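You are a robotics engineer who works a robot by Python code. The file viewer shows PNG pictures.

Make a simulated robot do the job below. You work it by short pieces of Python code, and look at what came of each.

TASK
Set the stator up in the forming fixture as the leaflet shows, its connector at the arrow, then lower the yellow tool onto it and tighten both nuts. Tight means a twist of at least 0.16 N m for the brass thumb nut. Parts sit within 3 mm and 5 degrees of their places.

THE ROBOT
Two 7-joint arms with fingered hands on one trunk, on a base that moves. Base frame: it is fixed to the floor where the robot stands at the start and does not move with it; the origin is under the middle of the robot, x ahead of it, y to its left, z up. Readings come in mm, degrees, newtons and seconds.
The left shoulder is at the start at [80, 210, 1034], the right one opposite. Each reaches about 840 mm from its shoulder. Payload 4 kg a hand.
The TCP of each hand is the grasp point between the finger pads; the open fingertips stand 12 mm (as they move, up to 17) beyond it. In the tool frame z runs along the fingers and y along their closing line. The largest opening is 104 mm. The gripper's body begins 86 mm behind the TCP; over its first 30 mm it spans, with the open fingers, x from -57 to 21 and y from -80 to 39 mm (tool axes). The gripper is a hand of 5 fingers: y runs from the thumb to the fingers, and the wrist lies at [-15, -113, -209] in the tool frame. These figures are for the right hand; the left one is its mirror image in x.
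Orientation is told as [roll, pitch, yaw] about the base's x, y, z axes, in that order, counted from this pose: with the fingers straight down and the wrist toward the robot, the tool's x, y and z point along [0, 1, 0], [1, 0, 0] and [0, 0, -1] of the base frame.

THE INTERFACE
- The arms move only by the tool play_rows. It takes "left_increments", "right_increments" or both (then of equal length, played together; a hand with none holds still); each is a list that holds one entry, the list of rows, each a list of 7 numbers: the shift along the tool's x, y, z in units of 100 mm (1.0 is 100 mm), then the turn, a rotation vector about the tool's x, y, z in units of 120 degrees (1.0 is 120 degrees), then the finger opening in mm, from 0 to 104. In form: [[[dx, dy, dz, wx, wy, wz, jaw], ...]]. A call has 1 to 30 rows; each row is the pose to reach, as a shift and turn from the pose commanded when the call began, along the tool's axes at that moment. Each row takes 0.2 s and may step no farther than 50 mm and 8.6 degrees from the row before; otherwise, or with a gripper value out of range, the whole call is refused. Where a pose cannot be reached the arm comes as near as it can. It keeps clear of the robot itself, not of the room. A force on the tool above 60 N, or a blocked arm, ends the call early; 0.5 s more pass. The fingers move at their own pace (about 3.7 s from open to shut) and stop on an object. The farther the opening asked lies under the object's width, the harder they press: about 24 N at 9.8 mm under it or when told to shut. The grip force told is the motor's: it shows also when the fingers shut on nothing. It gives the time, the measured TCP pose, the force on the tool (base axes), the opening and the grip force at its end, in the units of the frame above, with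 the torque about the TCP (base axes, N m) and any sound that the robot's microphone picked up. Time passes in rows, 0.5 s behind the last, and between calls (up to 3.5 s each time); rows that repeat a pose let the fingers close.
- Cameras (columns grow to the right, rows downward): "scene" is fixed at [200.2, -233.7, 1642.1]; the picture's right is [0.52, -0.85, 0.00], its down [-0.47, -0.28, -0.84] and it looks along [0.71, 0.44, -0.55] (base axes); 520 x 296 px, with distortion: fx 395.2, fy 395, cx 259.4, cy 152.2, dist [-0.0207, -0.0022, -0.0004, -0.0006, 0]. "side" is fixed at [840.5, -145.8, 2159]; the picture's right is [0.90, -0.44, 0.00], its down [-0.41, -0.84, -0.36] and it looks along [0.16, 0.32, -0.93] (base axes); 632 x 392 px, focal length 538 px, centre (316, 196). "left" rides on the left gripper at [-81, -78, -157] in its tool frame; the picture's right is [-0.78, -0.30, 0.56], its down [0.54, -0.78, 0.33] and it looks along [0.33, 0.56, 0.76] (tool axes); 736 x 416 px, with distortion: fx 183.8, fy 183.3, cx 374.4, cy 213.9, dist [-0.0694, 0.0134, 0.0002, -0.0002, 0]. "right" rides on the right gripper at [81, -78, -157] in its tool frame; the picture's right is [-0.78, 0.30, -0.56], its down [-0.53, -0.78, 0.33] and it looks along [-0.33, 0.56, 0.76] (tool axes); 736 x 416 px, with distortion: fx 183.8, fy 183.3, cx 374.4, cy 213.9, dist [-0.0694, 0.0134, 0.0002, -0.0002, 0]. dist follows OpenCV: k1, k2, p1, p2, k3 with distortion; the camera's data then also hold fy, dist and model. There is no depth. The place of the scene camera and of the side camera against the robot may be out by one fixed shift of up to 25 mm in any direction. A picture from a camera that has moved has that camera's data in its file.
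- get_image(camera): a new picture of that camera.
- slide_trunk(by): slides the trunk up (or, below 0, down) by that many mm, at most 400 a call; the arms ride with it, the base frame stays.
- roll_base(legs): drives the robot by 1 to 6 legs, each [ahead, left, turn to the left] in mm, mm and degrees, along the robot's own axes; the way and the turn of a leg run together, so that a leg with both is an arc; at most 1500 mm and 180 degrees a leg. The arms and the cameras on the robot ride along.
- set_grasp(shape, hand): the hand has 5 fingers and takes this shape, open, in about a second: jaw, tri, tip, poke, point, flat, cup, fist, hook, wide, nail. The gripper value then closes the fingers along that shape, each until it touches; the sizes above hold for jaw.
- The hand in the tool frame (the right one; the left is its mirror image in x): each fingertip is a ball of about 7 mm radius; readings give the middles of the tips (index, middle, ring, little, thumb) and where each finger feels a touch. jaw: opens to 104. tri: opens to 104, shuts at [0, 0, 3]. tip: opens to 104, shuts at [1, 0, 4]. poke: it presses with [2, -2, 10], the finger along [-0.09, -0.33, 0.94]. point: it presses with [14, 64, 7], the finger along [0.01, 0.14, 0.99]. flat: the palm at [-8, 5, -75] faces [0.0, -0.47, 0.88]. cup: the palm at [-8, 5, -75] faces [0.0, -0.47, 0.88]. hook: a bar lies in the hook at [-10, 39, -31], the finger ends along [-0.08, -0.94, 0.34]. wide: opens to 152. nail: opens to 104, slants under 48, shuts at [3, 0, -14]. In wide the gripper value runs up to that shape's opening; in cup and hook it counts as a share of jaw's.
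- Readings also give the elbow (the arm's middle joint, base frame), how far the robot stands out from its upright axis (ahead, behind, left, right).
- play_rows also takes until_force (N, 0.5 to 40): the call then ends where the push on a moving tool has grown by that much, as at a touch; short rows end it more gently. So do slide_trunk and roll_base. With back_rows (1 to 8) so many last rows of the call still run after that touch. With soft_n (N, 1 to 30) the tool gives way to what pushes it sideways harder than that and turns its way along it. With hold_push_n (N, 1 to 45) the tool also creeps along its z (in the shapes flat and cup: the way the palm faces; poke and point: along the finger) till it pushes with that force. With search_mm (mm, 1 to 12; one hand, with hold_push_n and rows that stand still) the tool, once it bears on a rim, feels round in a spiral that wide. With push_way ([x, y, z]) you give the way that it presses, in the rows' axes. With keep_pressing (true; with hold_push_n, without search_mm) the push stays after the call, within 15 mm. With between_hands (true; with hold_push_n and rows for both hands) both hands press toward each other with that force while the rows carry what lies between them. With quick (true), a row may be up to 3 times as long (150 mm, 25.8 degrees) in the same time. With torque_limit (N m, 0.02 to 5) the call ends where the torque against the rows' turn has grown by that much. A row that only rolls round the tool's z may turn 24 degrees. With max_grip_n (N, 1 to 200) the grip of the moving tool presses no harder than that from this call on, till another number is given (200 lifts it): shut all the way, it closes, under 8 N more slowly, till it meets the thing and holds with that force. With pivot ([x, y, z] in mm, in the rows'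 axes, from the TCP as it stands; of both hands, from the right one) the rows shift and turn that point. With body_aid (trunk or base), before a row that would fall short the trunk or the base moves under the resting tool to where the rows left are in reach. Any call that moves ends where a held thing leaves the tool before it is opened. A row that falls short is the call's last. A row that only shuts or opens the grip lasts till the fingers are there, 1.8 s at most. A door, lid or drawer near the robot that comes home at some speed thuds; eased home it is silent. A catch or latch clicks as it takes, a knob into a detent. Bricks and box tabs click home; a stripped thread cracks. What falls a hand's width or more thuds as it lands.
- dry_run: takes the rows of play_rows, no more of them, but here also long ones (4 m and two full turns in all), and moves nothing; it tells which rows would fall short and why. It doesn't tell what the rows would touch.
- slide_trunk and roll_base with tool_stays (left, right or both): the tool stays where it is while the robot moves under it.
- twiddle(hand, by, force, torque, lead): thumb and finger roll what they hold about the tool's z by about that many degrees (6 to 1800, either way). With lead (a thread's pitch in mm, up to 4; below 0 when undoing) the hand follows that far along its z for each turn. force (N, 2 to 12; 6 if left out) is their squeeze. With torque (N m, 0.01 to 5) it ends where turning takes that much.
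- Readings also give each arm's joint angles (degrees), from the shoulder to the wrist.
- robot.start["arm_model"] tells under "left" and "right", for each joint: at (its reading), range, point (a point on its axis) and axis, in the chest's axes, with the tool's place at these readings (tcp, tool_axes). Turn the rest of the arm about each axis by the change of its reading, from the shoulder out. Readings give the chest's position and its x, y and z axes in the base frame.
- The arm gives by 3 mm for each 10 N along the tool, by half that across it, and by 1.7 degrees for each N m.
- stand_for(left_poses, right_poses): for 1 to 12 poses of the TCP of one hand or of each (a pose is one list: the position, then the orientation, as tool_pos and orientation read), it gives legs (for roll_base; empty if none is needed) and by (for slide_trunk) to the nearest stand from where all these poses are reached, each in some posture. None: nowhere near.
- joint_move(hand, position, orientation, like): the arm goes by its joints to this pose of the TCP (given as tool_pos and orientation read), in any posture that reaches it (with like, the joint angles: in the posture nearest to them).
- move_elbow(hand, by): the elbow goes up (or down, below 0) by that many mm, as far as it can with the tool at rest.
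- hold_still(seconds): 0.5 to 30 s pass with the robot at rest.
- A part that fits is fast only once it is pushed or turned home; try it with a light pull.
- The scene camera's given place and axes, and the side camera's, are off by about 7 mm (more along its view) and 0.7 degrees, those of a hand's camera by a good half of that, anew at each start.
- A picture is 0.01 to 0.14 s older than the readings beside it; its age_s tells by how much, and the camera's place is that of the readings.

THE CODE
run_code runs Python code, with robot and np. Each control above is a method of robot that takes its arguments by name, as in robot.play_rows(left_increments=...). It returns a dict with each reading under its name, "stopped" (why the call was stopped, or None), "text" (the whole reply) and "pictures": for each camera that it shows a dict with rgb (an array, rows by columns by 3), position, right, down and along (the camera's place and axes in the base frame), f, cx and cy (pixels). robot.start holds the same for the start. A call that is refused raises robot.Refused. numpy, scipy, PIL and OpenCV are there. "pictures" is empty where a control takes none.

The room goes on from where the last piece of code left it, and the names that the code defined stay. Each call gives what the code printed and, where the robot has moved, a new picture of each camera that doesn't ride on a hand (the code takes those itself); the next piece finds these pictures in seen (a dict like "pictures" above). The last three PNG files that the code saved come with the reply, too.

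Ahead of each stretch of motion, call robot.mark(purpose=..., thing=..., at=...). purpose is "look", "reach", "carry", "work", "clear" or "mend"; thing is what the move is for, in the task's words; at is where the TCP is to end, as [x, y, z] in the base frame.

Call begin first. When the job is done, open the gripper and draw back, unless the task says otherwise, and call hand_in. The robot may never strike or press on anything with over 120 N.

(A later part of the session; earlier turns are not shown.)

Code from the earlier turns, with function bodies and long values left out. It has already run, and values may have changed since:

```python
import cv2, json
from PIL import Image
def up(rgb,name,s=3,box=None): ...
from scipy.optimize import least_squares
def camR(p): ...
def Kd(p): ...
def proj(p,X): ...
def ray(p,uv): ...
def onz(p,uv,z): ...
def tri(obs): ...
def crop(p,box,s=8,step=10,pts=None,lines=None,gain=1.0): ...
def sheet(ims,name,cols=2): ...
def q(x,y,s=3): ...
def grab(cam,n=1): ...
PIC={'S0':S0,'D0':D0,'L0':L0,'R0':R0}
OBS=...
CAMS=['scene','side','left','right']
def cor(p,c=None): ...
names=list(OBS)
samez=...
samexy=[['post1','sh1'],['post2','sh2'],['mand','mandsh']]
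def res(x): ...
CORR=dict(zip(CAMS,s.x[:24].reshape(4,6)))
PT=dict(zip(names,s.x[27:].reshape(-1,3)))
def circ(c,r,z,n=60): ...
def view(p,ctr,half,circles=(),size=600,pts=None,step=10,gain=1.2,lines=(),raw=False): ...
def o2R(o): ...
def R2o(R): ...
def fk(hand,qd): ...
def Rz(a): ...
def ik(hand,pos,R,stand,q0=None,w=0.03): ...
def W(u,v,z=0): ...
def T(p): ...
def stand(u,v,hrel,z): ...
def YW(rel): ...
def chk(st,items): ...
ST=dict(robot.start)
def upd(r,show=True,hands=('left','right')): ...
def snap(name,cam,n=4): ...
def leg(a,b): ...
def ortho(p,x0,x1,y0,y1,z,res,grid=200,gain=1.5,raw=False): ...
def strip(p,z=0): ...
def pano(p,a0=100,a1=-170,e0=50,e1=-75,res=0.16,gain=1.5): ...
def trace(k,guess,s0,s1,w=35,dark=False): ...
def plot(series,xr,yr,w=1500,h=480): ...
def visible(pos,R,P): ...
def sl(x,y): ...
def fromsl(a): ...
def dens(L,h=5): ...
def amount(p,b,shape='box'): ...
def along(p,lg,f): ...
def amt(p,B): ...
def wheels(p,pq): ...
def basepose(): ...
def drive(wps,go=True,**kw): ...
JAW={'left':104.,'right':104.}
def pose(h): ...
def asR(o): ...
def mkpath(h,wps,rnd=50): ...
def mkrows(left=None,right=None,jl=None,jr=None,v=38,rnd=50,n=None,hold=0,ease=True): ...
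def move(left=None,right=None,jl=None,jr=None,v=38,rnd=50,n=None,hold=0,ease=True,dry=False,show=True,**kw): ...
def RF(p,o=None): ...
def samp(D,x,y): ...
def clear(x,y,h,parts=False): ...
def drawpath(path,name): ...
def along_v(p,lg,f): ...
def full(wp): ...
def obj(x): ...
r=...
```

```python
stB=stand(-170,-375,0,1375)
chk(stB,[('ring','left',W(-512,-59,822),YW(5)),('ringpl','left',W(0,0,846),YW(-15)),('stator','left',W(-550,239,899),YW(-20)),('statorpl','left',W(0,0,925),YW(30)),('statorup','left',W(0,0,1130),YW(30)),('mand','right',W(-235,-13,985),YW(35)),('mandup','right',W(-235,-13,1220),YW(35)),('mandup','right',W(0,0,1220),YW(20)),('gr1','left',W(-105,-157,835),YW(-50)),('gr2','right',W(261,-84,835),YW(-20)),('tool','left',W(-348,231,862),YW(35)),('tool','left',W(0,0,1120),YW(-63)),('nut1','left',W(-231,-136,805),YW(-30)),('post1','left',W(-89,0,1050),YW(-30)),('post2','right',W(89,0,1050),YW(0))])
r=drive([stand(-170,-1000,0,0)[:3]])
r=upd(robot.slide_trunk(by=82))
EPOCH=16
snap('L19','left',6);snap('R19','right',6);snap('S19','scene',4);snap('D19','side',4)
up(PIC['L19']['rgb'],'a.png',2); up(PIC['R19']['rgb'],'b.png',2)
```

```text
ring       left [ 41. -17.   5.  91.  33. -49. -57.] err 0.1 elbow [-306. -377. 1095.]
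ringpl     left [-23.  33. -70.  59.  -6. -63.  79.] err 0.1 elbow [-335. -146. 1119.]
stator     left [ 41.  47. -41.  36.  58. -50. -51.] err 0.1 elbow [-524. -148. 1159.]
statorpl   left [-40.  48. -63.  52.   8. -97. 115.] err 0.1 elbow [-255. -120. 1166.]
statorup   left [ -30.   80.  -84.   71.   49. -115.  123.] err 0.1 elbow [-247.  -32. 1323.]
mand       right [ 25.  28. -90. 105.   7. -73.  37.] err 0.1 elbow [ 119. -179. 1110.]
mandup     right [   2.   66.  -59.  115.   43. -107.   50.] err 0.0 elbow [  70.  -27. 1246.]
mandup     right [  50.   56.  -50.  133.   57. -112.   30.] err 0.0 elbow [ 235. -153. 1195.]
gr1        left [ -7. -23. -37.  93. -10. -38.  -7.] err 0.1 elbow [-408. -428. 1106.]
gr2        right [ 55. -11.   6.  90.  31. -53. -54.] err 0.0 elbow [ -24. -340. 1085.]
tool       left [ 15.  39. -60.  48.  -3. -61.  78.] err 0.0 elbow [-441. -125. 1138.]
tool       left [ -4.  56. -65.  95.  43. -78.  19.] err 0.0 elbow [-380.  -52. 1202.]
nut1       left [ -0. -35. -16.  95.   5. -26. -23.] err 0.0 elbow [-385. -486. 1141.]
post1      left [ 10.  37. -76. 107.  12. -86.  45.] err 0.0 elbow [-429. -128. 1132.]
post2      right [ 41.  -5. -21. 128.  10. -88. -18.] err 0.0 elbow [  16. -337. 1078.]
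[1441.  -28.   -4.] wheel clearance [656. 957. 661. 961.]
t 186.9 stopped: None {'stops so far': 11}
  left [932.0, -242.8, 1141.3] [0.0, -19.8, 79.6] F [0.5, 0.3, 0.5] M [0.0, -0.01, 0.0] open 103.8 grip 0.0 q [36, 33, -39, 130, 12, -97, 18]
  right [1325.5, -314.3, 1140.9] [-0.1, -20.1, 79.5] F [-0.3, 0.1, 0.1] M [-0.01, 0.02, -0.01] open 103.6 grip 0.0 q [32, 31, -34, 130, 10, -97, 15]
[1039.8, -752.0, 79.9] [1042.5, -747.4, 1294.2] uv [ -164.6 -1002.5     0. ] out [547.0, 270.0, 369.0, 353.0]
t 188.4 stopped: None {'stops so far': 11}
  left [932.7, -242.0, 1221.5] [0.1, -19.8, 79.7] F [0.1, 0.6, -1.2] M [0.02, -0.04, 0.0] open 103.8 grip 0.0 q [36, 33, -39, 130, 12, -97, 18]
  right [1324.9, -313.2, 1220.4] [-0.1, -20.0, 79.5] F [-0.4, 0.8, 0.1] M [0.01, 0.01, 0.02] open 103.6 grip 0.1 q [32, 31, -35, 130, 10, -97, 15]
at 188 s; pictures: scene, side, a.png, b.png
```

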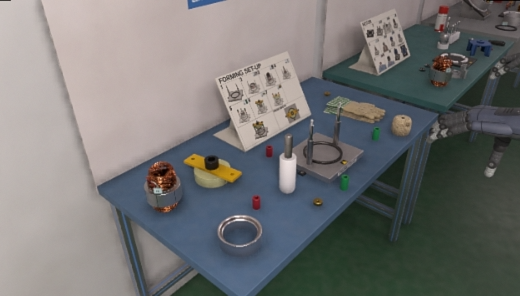

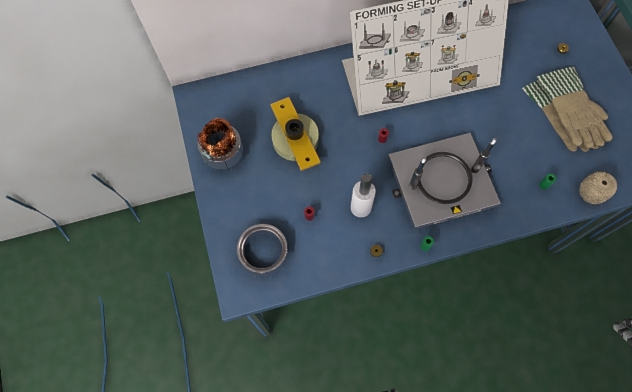

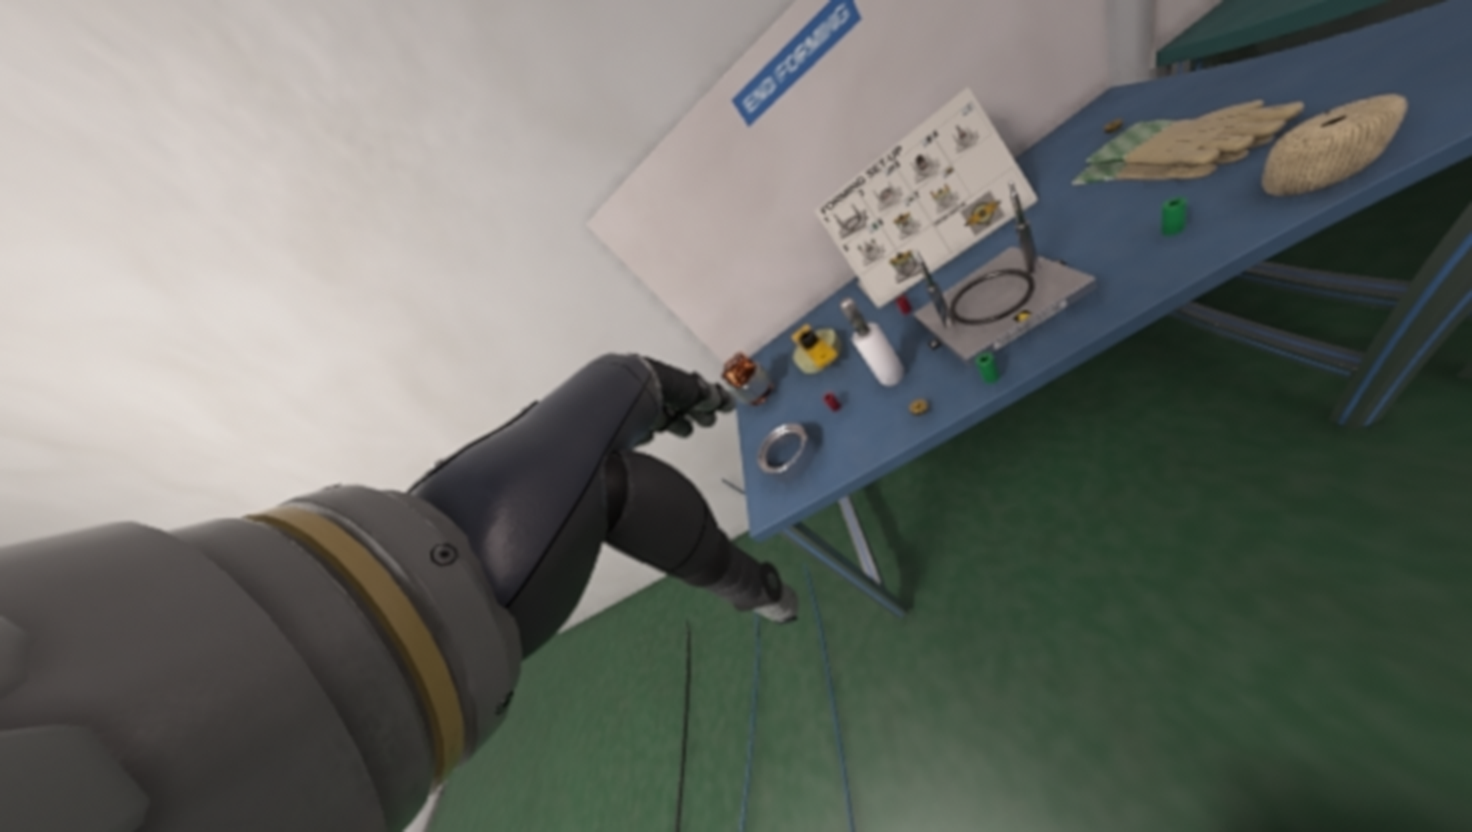

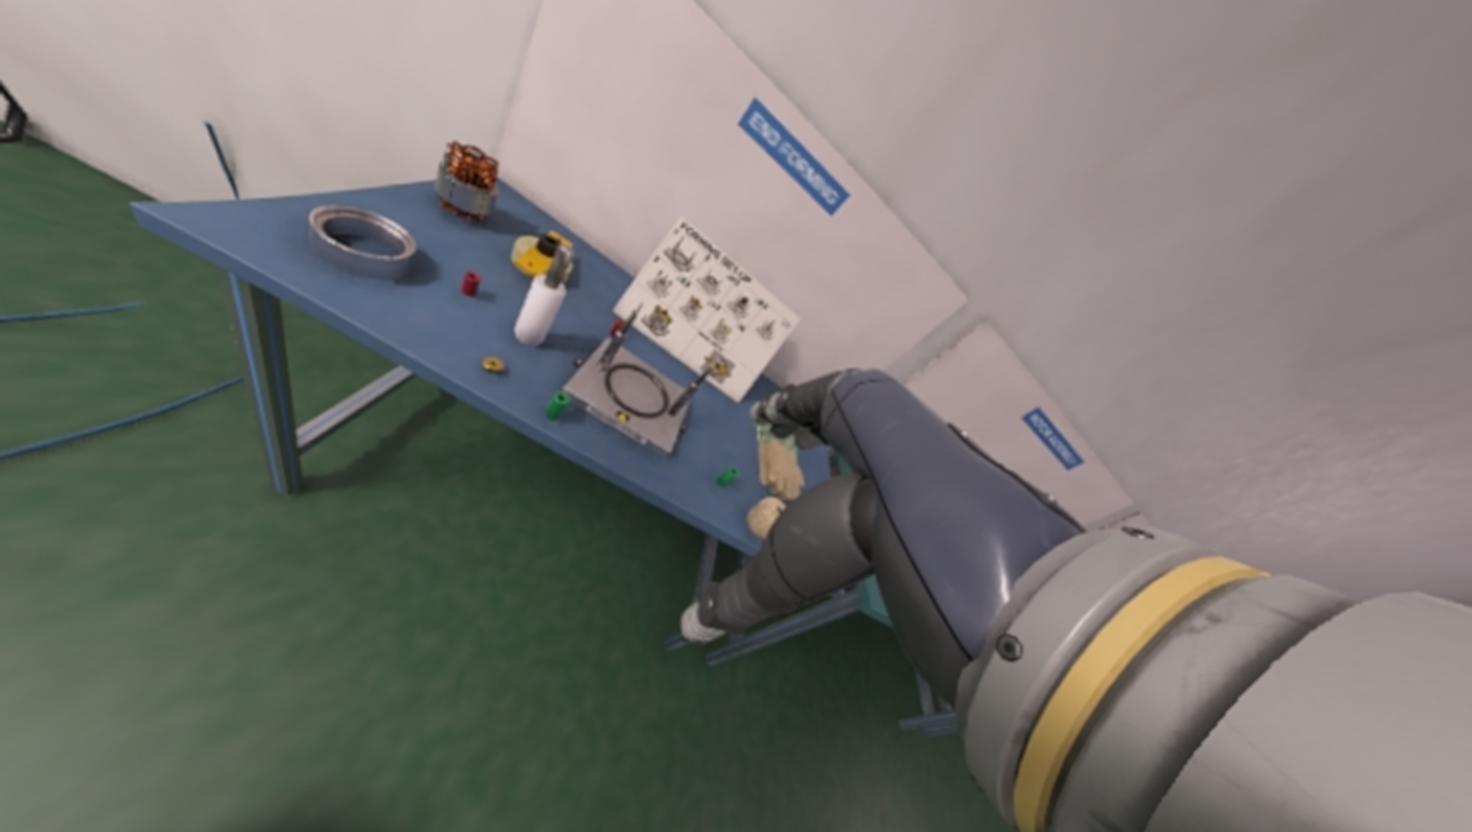

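```python
stB=stand(-130,-372,0,1375)
r=drive([stB[:3]])
EPOCH=17
snap('L20','left',10);snap('R20','right',10);snap('S20','scene',4);snap('D20','side',4)
up(PIC['L20']['rgb'],'a.png',2); up(PIC['R20']['rgb'],'b.png',2)
def plane(p,o,e1,e2,w,h,gain=1.3):
    A,B_=np.meshgrid(np.linspace(0,1,w),np.linspace(0,1,h)); P=o+A.reshape(-1,1)*e1+B_.reshape(-1,1)*e2; uv=proj(cor(p),P)
    return Image.fromarray(np.clip(cv2.remap(p['rgbf'].astype('f4'),uv[:,0].reshape(A.shape).astype('f4'),uv[:,1].reshape(A.shape).astype('f4'),cv2.INTER_LANCZOS4)*gain,0,255).astype(np.uint8))
lt=W(-148,402,1066)
plane(PIC['R20'],lt,PT['lfR']-PT['lfL'],PT['lfL']-lt,1500,1080).save('c.png')
```

```text
[630. -34.   0.] wheel clearance [667. 968. 644. 946.]
t 192.8 stopped: None {'stops so far': 11}
  left [1074.6, 382.3, 1223.9] [0.0, -19.9, 80.1] F [-0.5, -0.4, 0.1] M [0.02, 0.0, -0.04] open 103.8 grip 0.0 q [36, 33, -39, 130, 12, -97, 18]
  right [1468.5, 312.4, 1222.5] [-0.1, -20.1, 79.8] F [0.9, -0.4, 0.5] M [-0.02, -0.02, -0.01] open 103.6 grip 0.1 q [32, 31, -35, 130, 10, -98, 15]
[1190.8, -123.8, 80.2] [1188.1, -120.8, 1375.8] uv [-128.62 -358.82    0.  ] out [546.0, 270.0, 370.0, 353.0]
at 193 s; pictures: scene, side, a.png, b.png, c.png
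```

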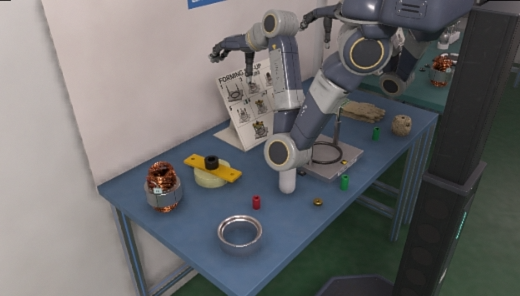

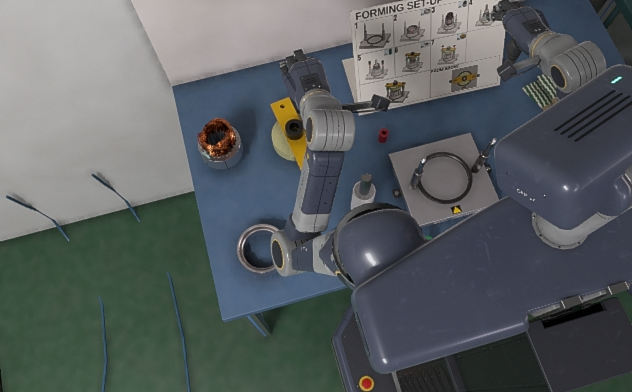

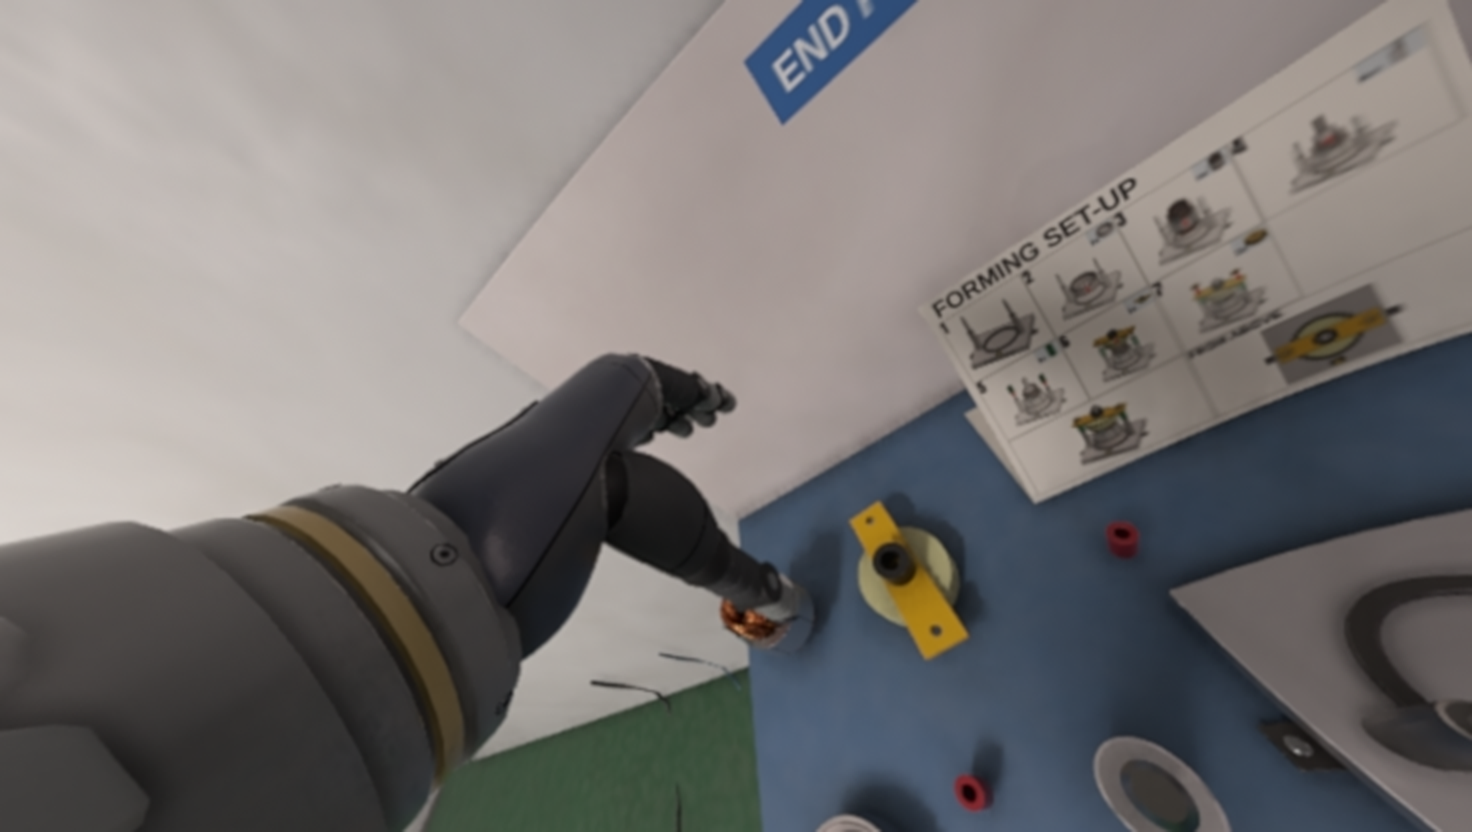

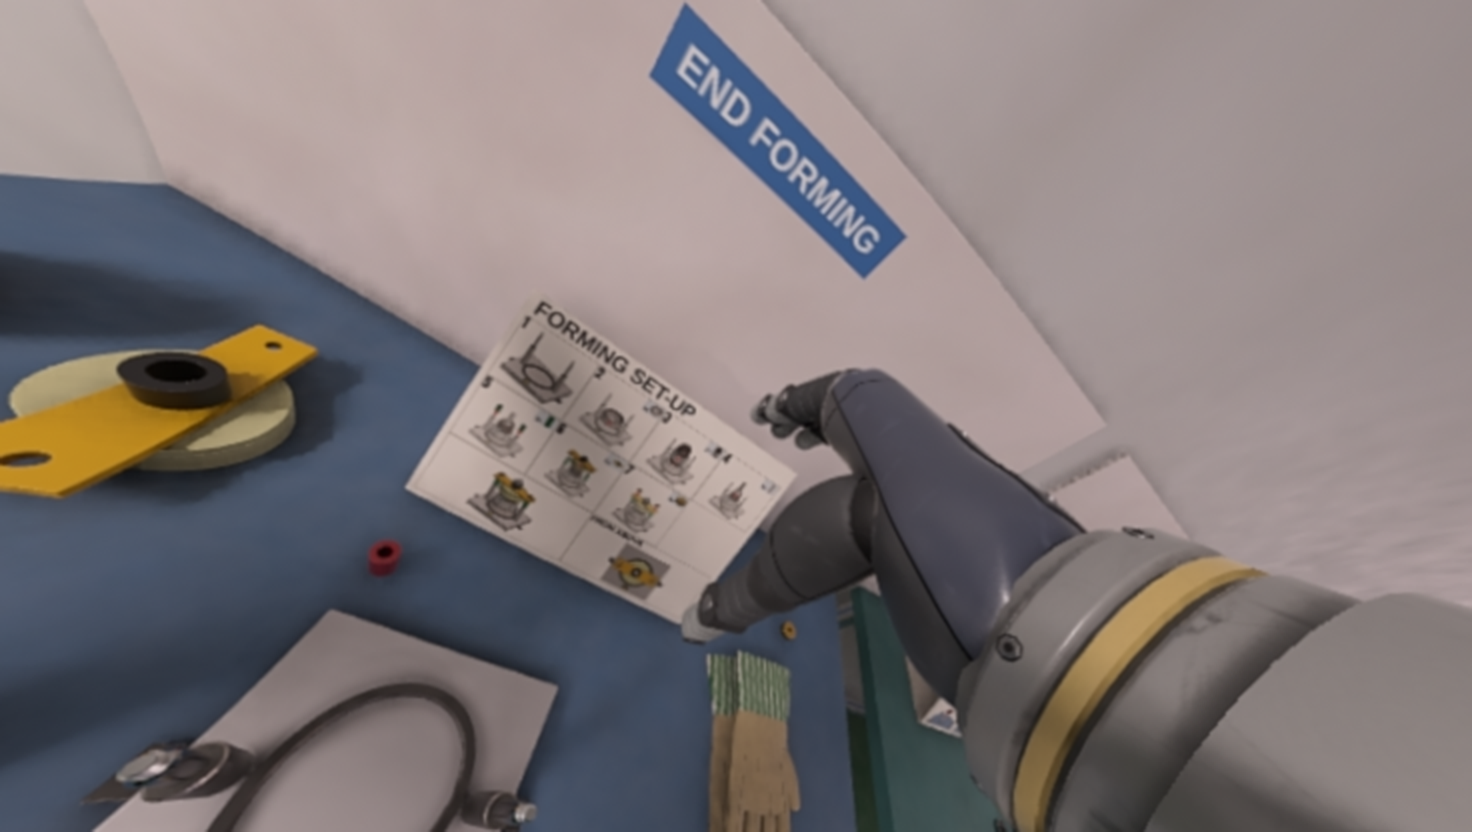

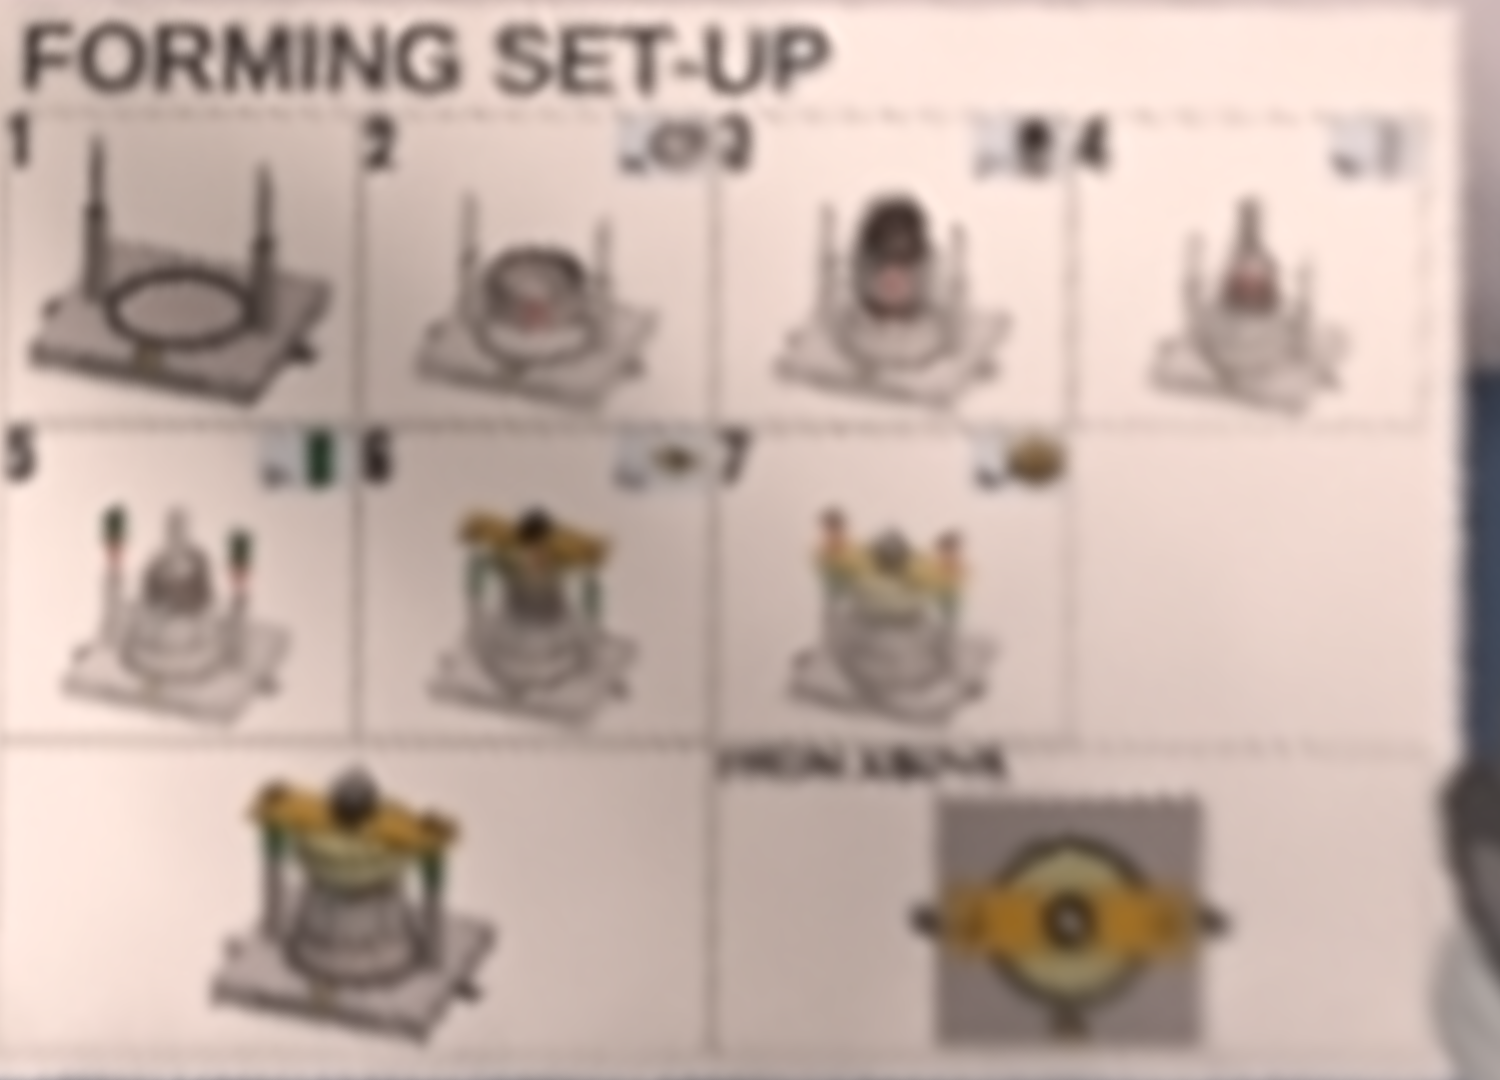

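```python
def mark(purpose,thing,at): robot.mark(purpose=purpose,thing=thing,at=[float(x) for x in at])
def info(): print('elbows uvz',np.round(T(ST['left_elbow'])),np.round(T(ST['right_elbow'])),'chest',ST['chest position'],'tcp',T(ST['left_tool_pos']),T(ST['right_tool_pos']))
wl=[(W(-480,0,1090),(0,-6,82)),(W(-506,-59,915),YW(5))]; wr=[(W(240,30,1170),(0,-8,100)),(W(300,-30,1010),YW(35))]
r=move(wl,wr,dry=True)
if 'every row' in r['text']:
    mark('reach','support ring',W(-506,-59,822))
    upd(robot.set_grasp(shape='wide',hand='left'),hands=['left']); JAW['left']=152.
    r=move(wl,wr); info(); print(r['left_fingertips'])
    snap('L21','left',8);snap('R21','right',8);snap('S21','scene',4);snap('D21','side',4)
    up(PIC['L21']['rgb'],'a.png',2); up(PIC['R21']['rgb'],'b.png',2)
```

```text
14 rows; every row is in reach
left fingertips at the last pose, as now bent (base frame): [[881.0, 297.0, 910.0], [865.0, 300.0, 909.0], [848.0, 303.0, 913.0], [833.0, 301.0, 932.0], [865.0, 182.0, 912.0]]
right fingertips at the last pose, as now bent (base frame): [[1640.0, 178.0, 1007.0], [1655.0, 186.0, 1006.0], [1671.0, 194.0, 1010.0], [1685.0, 198.0, 1028.0], [1695.0, 75.0, 1007.0]]
t 193.7 stopped: None {'stops so far': 11}
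  left [1075.9, 383.6, 1222.0] [-0.1, -19.7, 79.9] F [-0.5, 0.4, -1.0] M [0.0, 0.0, -0.02] open 149.8 grip 0.0 q [36, 33, -39, 130, 12, -97, 18]
t 197.7 stopped: None {"left joints allow a turn about the tool's z of": [210.0, -110.0], "right joints allow a turn about the tool's z of": [150.0, -150.0], 'stops so far': 11}
  left [868.3, 241.1, 917.2] [-0.1, -0.4, 84.9] F [-0.3, 1.0, -0.2] M [0.01, 0.02, 0.01] open 151.7 grip 0.0 q [76, -15, -13, 107, 29, -74, -62]
  right [1672.0, 128.2, 1009.6] [0.2, -0.3, 114.8] F [0.4, -0.6, 0.1] M [0.0, 0.03, 0.01] open 103.6 grip 0.0 q [74, 18, -16, 95, 45, -109, -77]
elbows uvz [-245. -306. 1092.] [ 158. -262. 1084.] chest [1190.1, -120.4, 1374.9] tcp [-508.52  -57.37  917.2 ] [ 302.52  -27.57 1009.6 ]
[[-6.4, 83.2, -15.1], [10.9, 83.0, -12.2], [28.0, 84.1, -16.7], [45.9, 77.1, -37.5], [-0.6, -82.6, -16.0]]
at 198 s; pictures: scene, side, a.png, b.png
```

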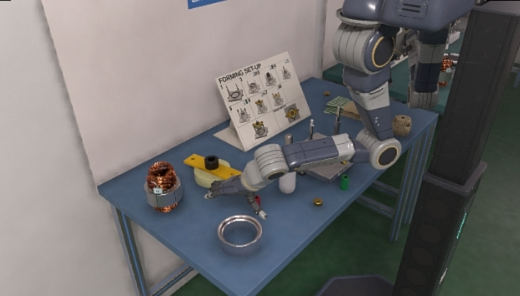

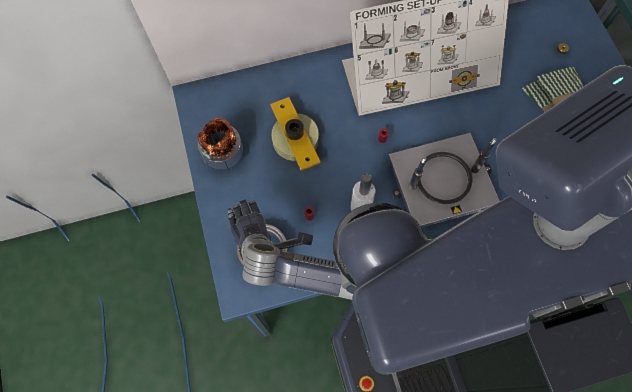

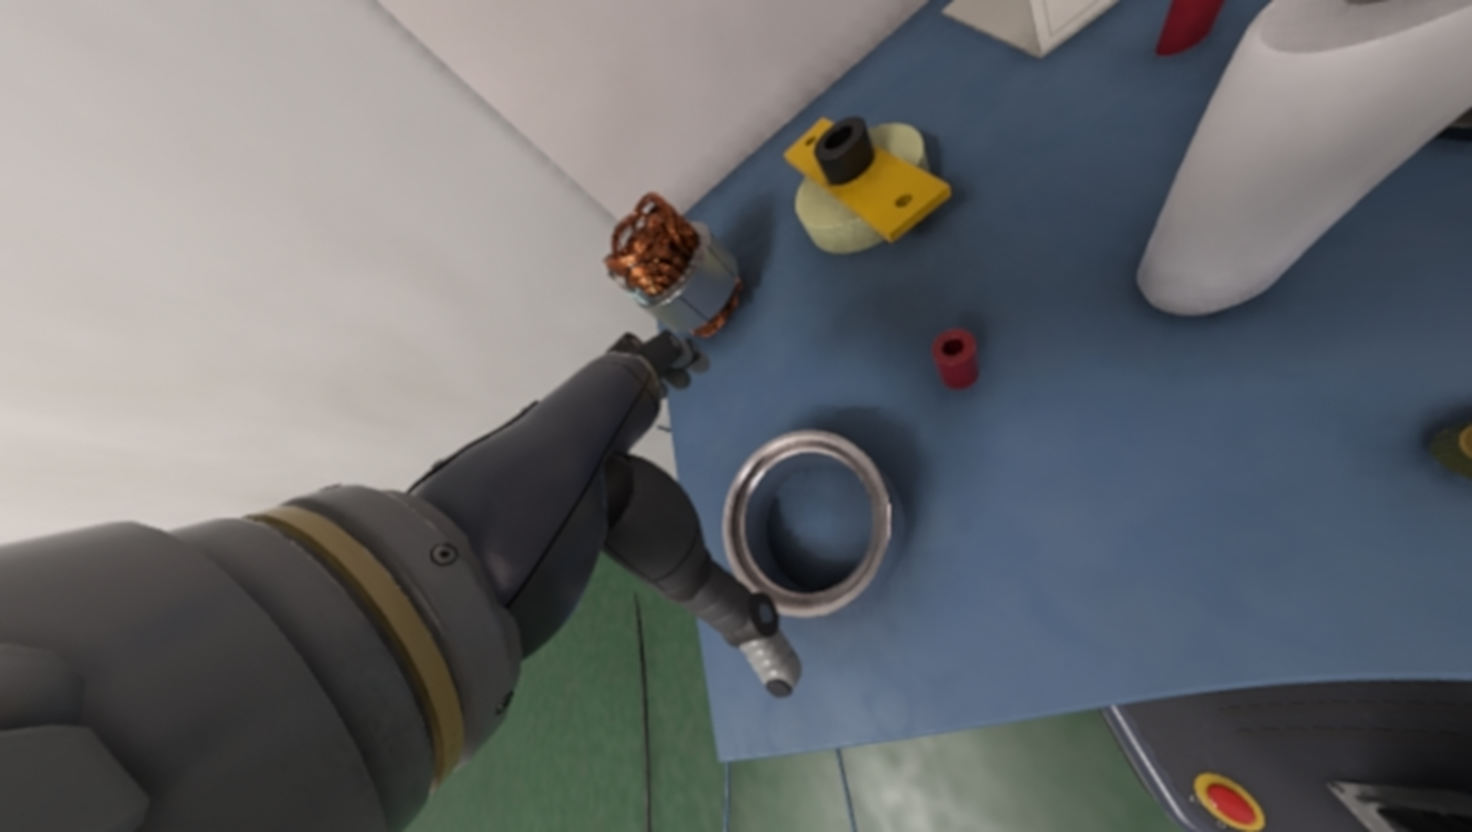

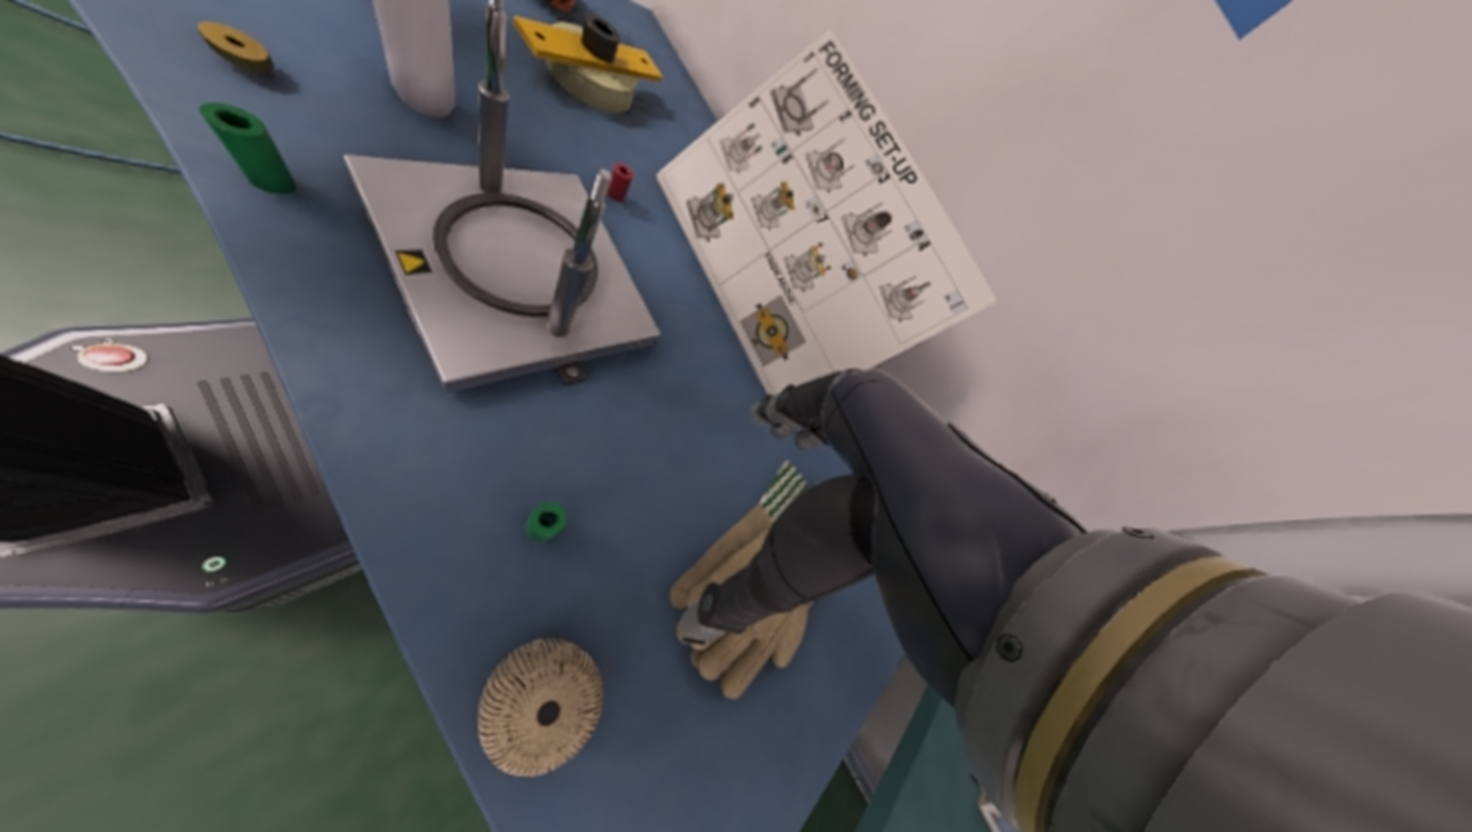

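```python
for k in('post1','post2'): OBS[k].pop('L0',None)
NEW={'L21':dict(red1=(953,347),h2=(903,201),h1=(811,141),knob=(839,137),lfL=(1041,57),tabFL=(720,761),yc1=(783,155),yc4=(890,234),yc3=(950,186),ring=(808,522)),
'R21':dict(gr1=(233,119),gr2=(548,519),nut1=(234,42),red2=(623,172),h2=(540,35),h1=(646,62),plFL=(344,156),plFR=(446,383),plBR=(661,335),plBL=(578,174),lfL=(656,175),arrow=(413,262),ball=(548,713),post2=(605,175),sh2=(578,259),sh1=(493,90)),
'L20':dict(red1=(969,792),red2=(1122,534),h1=(869,520),h2=(937,630),knob=(891,563),lfL=(1035,503),plBL=(1170,593),tabBL=(738,519),yc1=(849,521),yc2=(879,501),yc3=(969,637),yc4=(926,659),boltL=(1297,746)),
'R20':dict(red2=(384,552),h1=(273,345),h2=(25,459),knob=(173,371),lfL=(405,487),plBL=(331,610),plBR=(558,687),nut2=(790,630),tabBL=(167,184),yc2=(319,350),yc1=(260,324),post2=(528,813)),
'L19':dict(red1=(830,398),red2=(901,300),gr1=(985,359),gr2=(1175,204),nut1=(918,405),nut2=(1113,124),knob=(805,332),plFL=(966,358),plFR=(1096,279),plBL=(913,314),tabFL=(751,534),lfL=(877,307),lfR=(1038,201),arrow=(1022,317),ball=(1336,120)),
'R19':dict(red1=(472,277),gr1=(562,398),gr2=(733,472),nut1=(494,363),knob=(551,240),plFL=(563,387),plFR=(672,452),tabFL=(131,203),lfL=(613,309),lfR=(739,403),arrow=(622,416))}
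for a,dct in NEW.items():
    for k,uv in dct.items(): OBS[k][a]=q(*uv,2)
OBS['ring']={k:v for k,v in OBS['ring'].items() if k in('S0','D0')}
used=sorted({a for o in OBS.values() for a in o}); hp=[a for a in used if a[0] in 'LR']
def res(x):
    C=dict(zip(CAMS,x[:24].reshape(4,6))); sh=x[24:27]; n=27+6*len(hp); N=dict(zip(hp,x[27:n].reshape(-1,6))); X=dict(zip(names,x[n:].reshape(-1,3))); r=[]
    for a in used:
        pc=cor(PIC[a],C[PIC[a]['cam']]+N.get(a,0)); ks=[k for k in names if a in OBS[k]]
        r+=list(((proj(pc,[X[k] for k in ks])-[OBS[k][a] for k in ks])/0.4).ravel())
    for c in CAMS:
        if c in('scene','side'):
            R=camR(PIC['S0' if c=='scene' else 'D0']); r+=list((C[c][:3]-R@sh)/np.array([4,4,7]))+list(C[c][3:]/0.45)
        else: r+=list(C[c][:3]/np.array([2.2,2.2,4]))+list(C[c][3:]/0.28)
    for a in hp: r+=list(N[a][:3]/1.0)+list(N[a][3:]/0.08)
    r+=list(sh/13)
    for g in samez:
        z=np.array([X[k][2] for k in g]); r+=list((z-z.mean())/0.3)
    for a,b in samexy: r+=list((X[a]-X[b])[:2]/0.3)
    return np.array(r)
s=least_squares(res,np.r_[np.ravel([CORR[c] for c in CAMS]),np.zeros(3+6*len(hp)),np.ravel([PT[k] for k in names])],loss='soft_l1',max_nfev=40)
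n=27+6*len(hp); CORR=dict(zip(CAMS,s.x[:24].reshape(4,6))); PT=dict(zip(names,s.x[n:].reshape(-1,3))); NZ=dict(zip(hp,s.x[27:n].reshape(-1,6)))
print(CORR,s.x[24:27],s.cost); print(NZ)
for k in names: print(k,T(PT[k]),{a:np.round(np.linalg.norm(proj(cor(PIC[a],CORR[PIC[a]['cam']]+NZ.get(a,0)),PT[k])[0]-uv),1).item() for a,uv in OBS[k].items()})
crop(PIC['R21'],(160,0,350,205),7).save('a.png')
sheet([crop(PIC['L21'],(290,80,390,180),8,gain=1.3),crop(PIC['R19'],(205,60,265,120),13,gain=1.3),crop(PIC['R20'],(30,350,150,416),6.6,gain=1.3),crop(PIC['R20'],(210,370,290,416),10,gain=1.3)],'b.png')
```

```text
{'scene': array([ 3.98, 11.82, -2.62, -0.12,  0.15, -0.65]), 'side': array([ 0.84,  7.22, 10.86,  0.27,  0.59, -0.12]), 'left': array([ 4.32,  2.24, -2.83,  0.42, -0.27,  0.32]), 'right': array([ 1.42, -4.96, -0.45,  0.28,  0.02, -0.05])} [ -1.75  -4.81 -10.09] 83.81981325641908
{'L0': array([-0.31,  0.38,  0.05, -0.01,  0.03, -0.01]), 'L19': array([ 0.09,  0.07,  0.1 ,  0.06, -0.02,  0.02]), 'L20': array([ 0.26, -0.4 , -0.21,  0.02, -0.01,  0.03]), 'L21': array([ 0.38,  0.29, -0.08, -0.05, -0.02, -0.03]), 'R0': array([ 0.15,  0.05, -0.06,  0.06,  0.  , -0.03]), 'R19': array([ 0.41,  0.34, -0.07,  0.01, -0.01,  0.04]), 'R20': array([-0.18,  0.03,  0.16, -0.01,  0.03,  0.03]), 'R21': array([-0.1 , -1.46, -0.05, -0.04, -0.02, -0.05])}
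tabBL [-653.49  498.24  797.7 ] {'S0': 0.4, 'D0': 0.3, 'L20': 0.8, 'R20': 0.2}
tabFL [-653.17 -198.89  797.58] {'D0': 0.4, 'L0': 0.3, 'R0': 0.2, 'L21': 0.3, 'L19': 1.2, 'R19': 0.1}
tabFR [ 646.18 -198.39  797.64] {'S0': 0.3, 'R0': 0.7}
tabBR [642.58 496.7  797.64] {'S0': 0.0}
lfL [-161.3   252.49  802.37] {'S0': 0.6, 'D0': 0.7, 'L0': 0.2, 'L21': 0.4, 'R21': 0.2, 'L20': 0.4, 'R20': 0.5, 'L19': 0.9, 'R19': 0.7}
lfR [259.78 235.1  802.35] {'S0': 0.3, 'D0': 0.2, 'L0': 0.4, 'L19': 0.7, 'R19': 0.4}
ring [-515.15  -60.    838.55] {'S0': 0.0, 'D0': 0.0}
red1 [-375.11    3.04  838.31] {'S0': 0.3, 'D0': 0.1, 'L0': 0.5, 'R0': 0.3, 'L21': 0.1, 'L20': 0.2, 'L19': 1.0, 'R19': 0.7}
red2 [-119.67  164.69  838.21] {'S0': 0.3, 'D0': 0.3, 'L0': 0.1, 'R21': 0.7, 'L20': 0.1, 'R20': 0.1, 'L19': 0.5}
gr1 [-110.6  -158.79  848.44] {'S0': 0.1, 'D0': 0.2, 'L0': 0.4, 'R0': 0.4, 'R21': 0.1, 'L19': 0.2, 'R19': 0.1}
gr2 [253.04 -86.15 848.28] {'S0': 0.4, 'D0': 0.3, 'L0': 0.4, 'R0': 0.5, 'R21': 0.2, 'L19': 0.5, 'R19': 0.6}
nut1 [-236.55 -137.99  813.36] {'S0': 0.1, 'D0': 0.1, 'L0': 0.2, 'R0': 0.2, 'R21': 0.3, 'L19': 0.6, 'R19': 0.3}
nut2 [482.72 297.68 813.35] {'S0': 0.1, 'D0': 0.1, 'L0': 0.4, 'R20': 0.3, 'L19': 0.3}
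plFL [-122.51 -107.33  822.2 ] {'S0': 0.1, 'D0': 0.5, 'L0': 0.1, 'R0': 0.3, 'R21': 0.9, 'L19': 0.5, 'R19': 0.7}
plFR [ 113.36 -107.19  822.3 ] {'S0': 0.3, 'D0': 0.1, 'L0': 0.2, 'R0': 0.2, 'R21': 0.1, 'L19': 0.9, 'R19': 0.4}
plBR [112.45 106.61 822.4 ] {'S0': 0.1, 'D0': 0.1, 'L0': 0.6, 'R21': 0.1, 'R20': 0.3}
plBL [-122.53  106.31  822.36] {'D0': 0.6, 'L0': 0.1, 'R0': 0.5, 'R21': 0.7, 'L20': 0.4, 'R20': 0.3, 'L19': 0.4}
arrow [ -5.43 -92.76 822.55] {'S0': 0.3, 'D0': 0.2, 'L0': 0.8, 'R0': 0.8, 'R21': 0.2, 'L19': 0.3, 'R19': 0.3}
mand [-239.46  -14.9  1011.16] {'S0': 0.2, 'D0': 0.5, 'L0': 0.1}
mandsh [-239.4   -14.99  932.71] {'S0': 0.1, 'D0': 0.3, 'R0': 0.5, 'L0': 0.4}
knob [-352.78  227.4   876.76] {'S0': 0.5, 'D0': 0.2, 'L21': 0.1, 'L20': 0.9, 'R20': 0.0, 'L19': 1.8, 'R19': 0.2}
h1 [-365.34  317.12  844.87] {'S0': 0.2, 'D0': 0.1, 'L0': 0.4, 'L21': 0.4, 'R21': 0.7, 'L20': 0.4, 'R20': 0.4}
h2 [-340.71  142.7   844.91] {'S0': 0.1, 'D0': 0.0, 'L0': 0.7, 'L21': 0.3, 'R21': 0.2, 'L20': 0.4, 'R20': 0.0}
yc1 [-395.96  333.89  844.77] {'S0': 0.1, 'D0': 0.2, 'L21': 0.3, 'L20': 0.3, 'R20': 0.4}
yc2 [-339.11  341.1   844.82] {'S0': 0.1, 'D0': 0.2, 'L20': 0.3, 'R20': 0.2}
yc3 [-310.25  125.03  844.9 ] {'S0': 0.2, 'D0': 0.6, 'L0': 0.4, 'L21': 0.6, 'L20': 0.2}
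yc4 [-364.69  118.2   844.82] {'S0': 0.2, 'D0': 1.2, 'L0': 0.7, 'L21': 0.5, 'L20': 0.1}
ball [ 365.75 -141.34  871.95] {'S0': 0.2, 'D0': 0.1, 'R21': 0.2, 'L19': 0.2}
post1 [ -94.26   -1.4  1001.84] {'S0': 0.2, 'D0': 1.3}
post2 [  82.31   -0.83 1001.88] {'S0': 0.3, 'D0': 0.2, 'R21': 0.4, 'R20': 0.1}
sh1 [-94.2   -1.35 923.34] {'S0': 0.3, 'D0': 0.4, 'R21': 0.2}
sh2 [ 82.33  -0.87 923.41] {'S0': 0.2, 'D0': 0.1, 'R21': 0.1}
conn [-594.32  202.63  893.76] {'S0': 0.3, 'D0': 0.4, 'L0': 0.2}
boltL [-135.27   -0.4   806.21] {'S0': 0.3, 'D0': 0.2, 'L20': 0.1}
at 198 s; pictures: a.png, b.png
```

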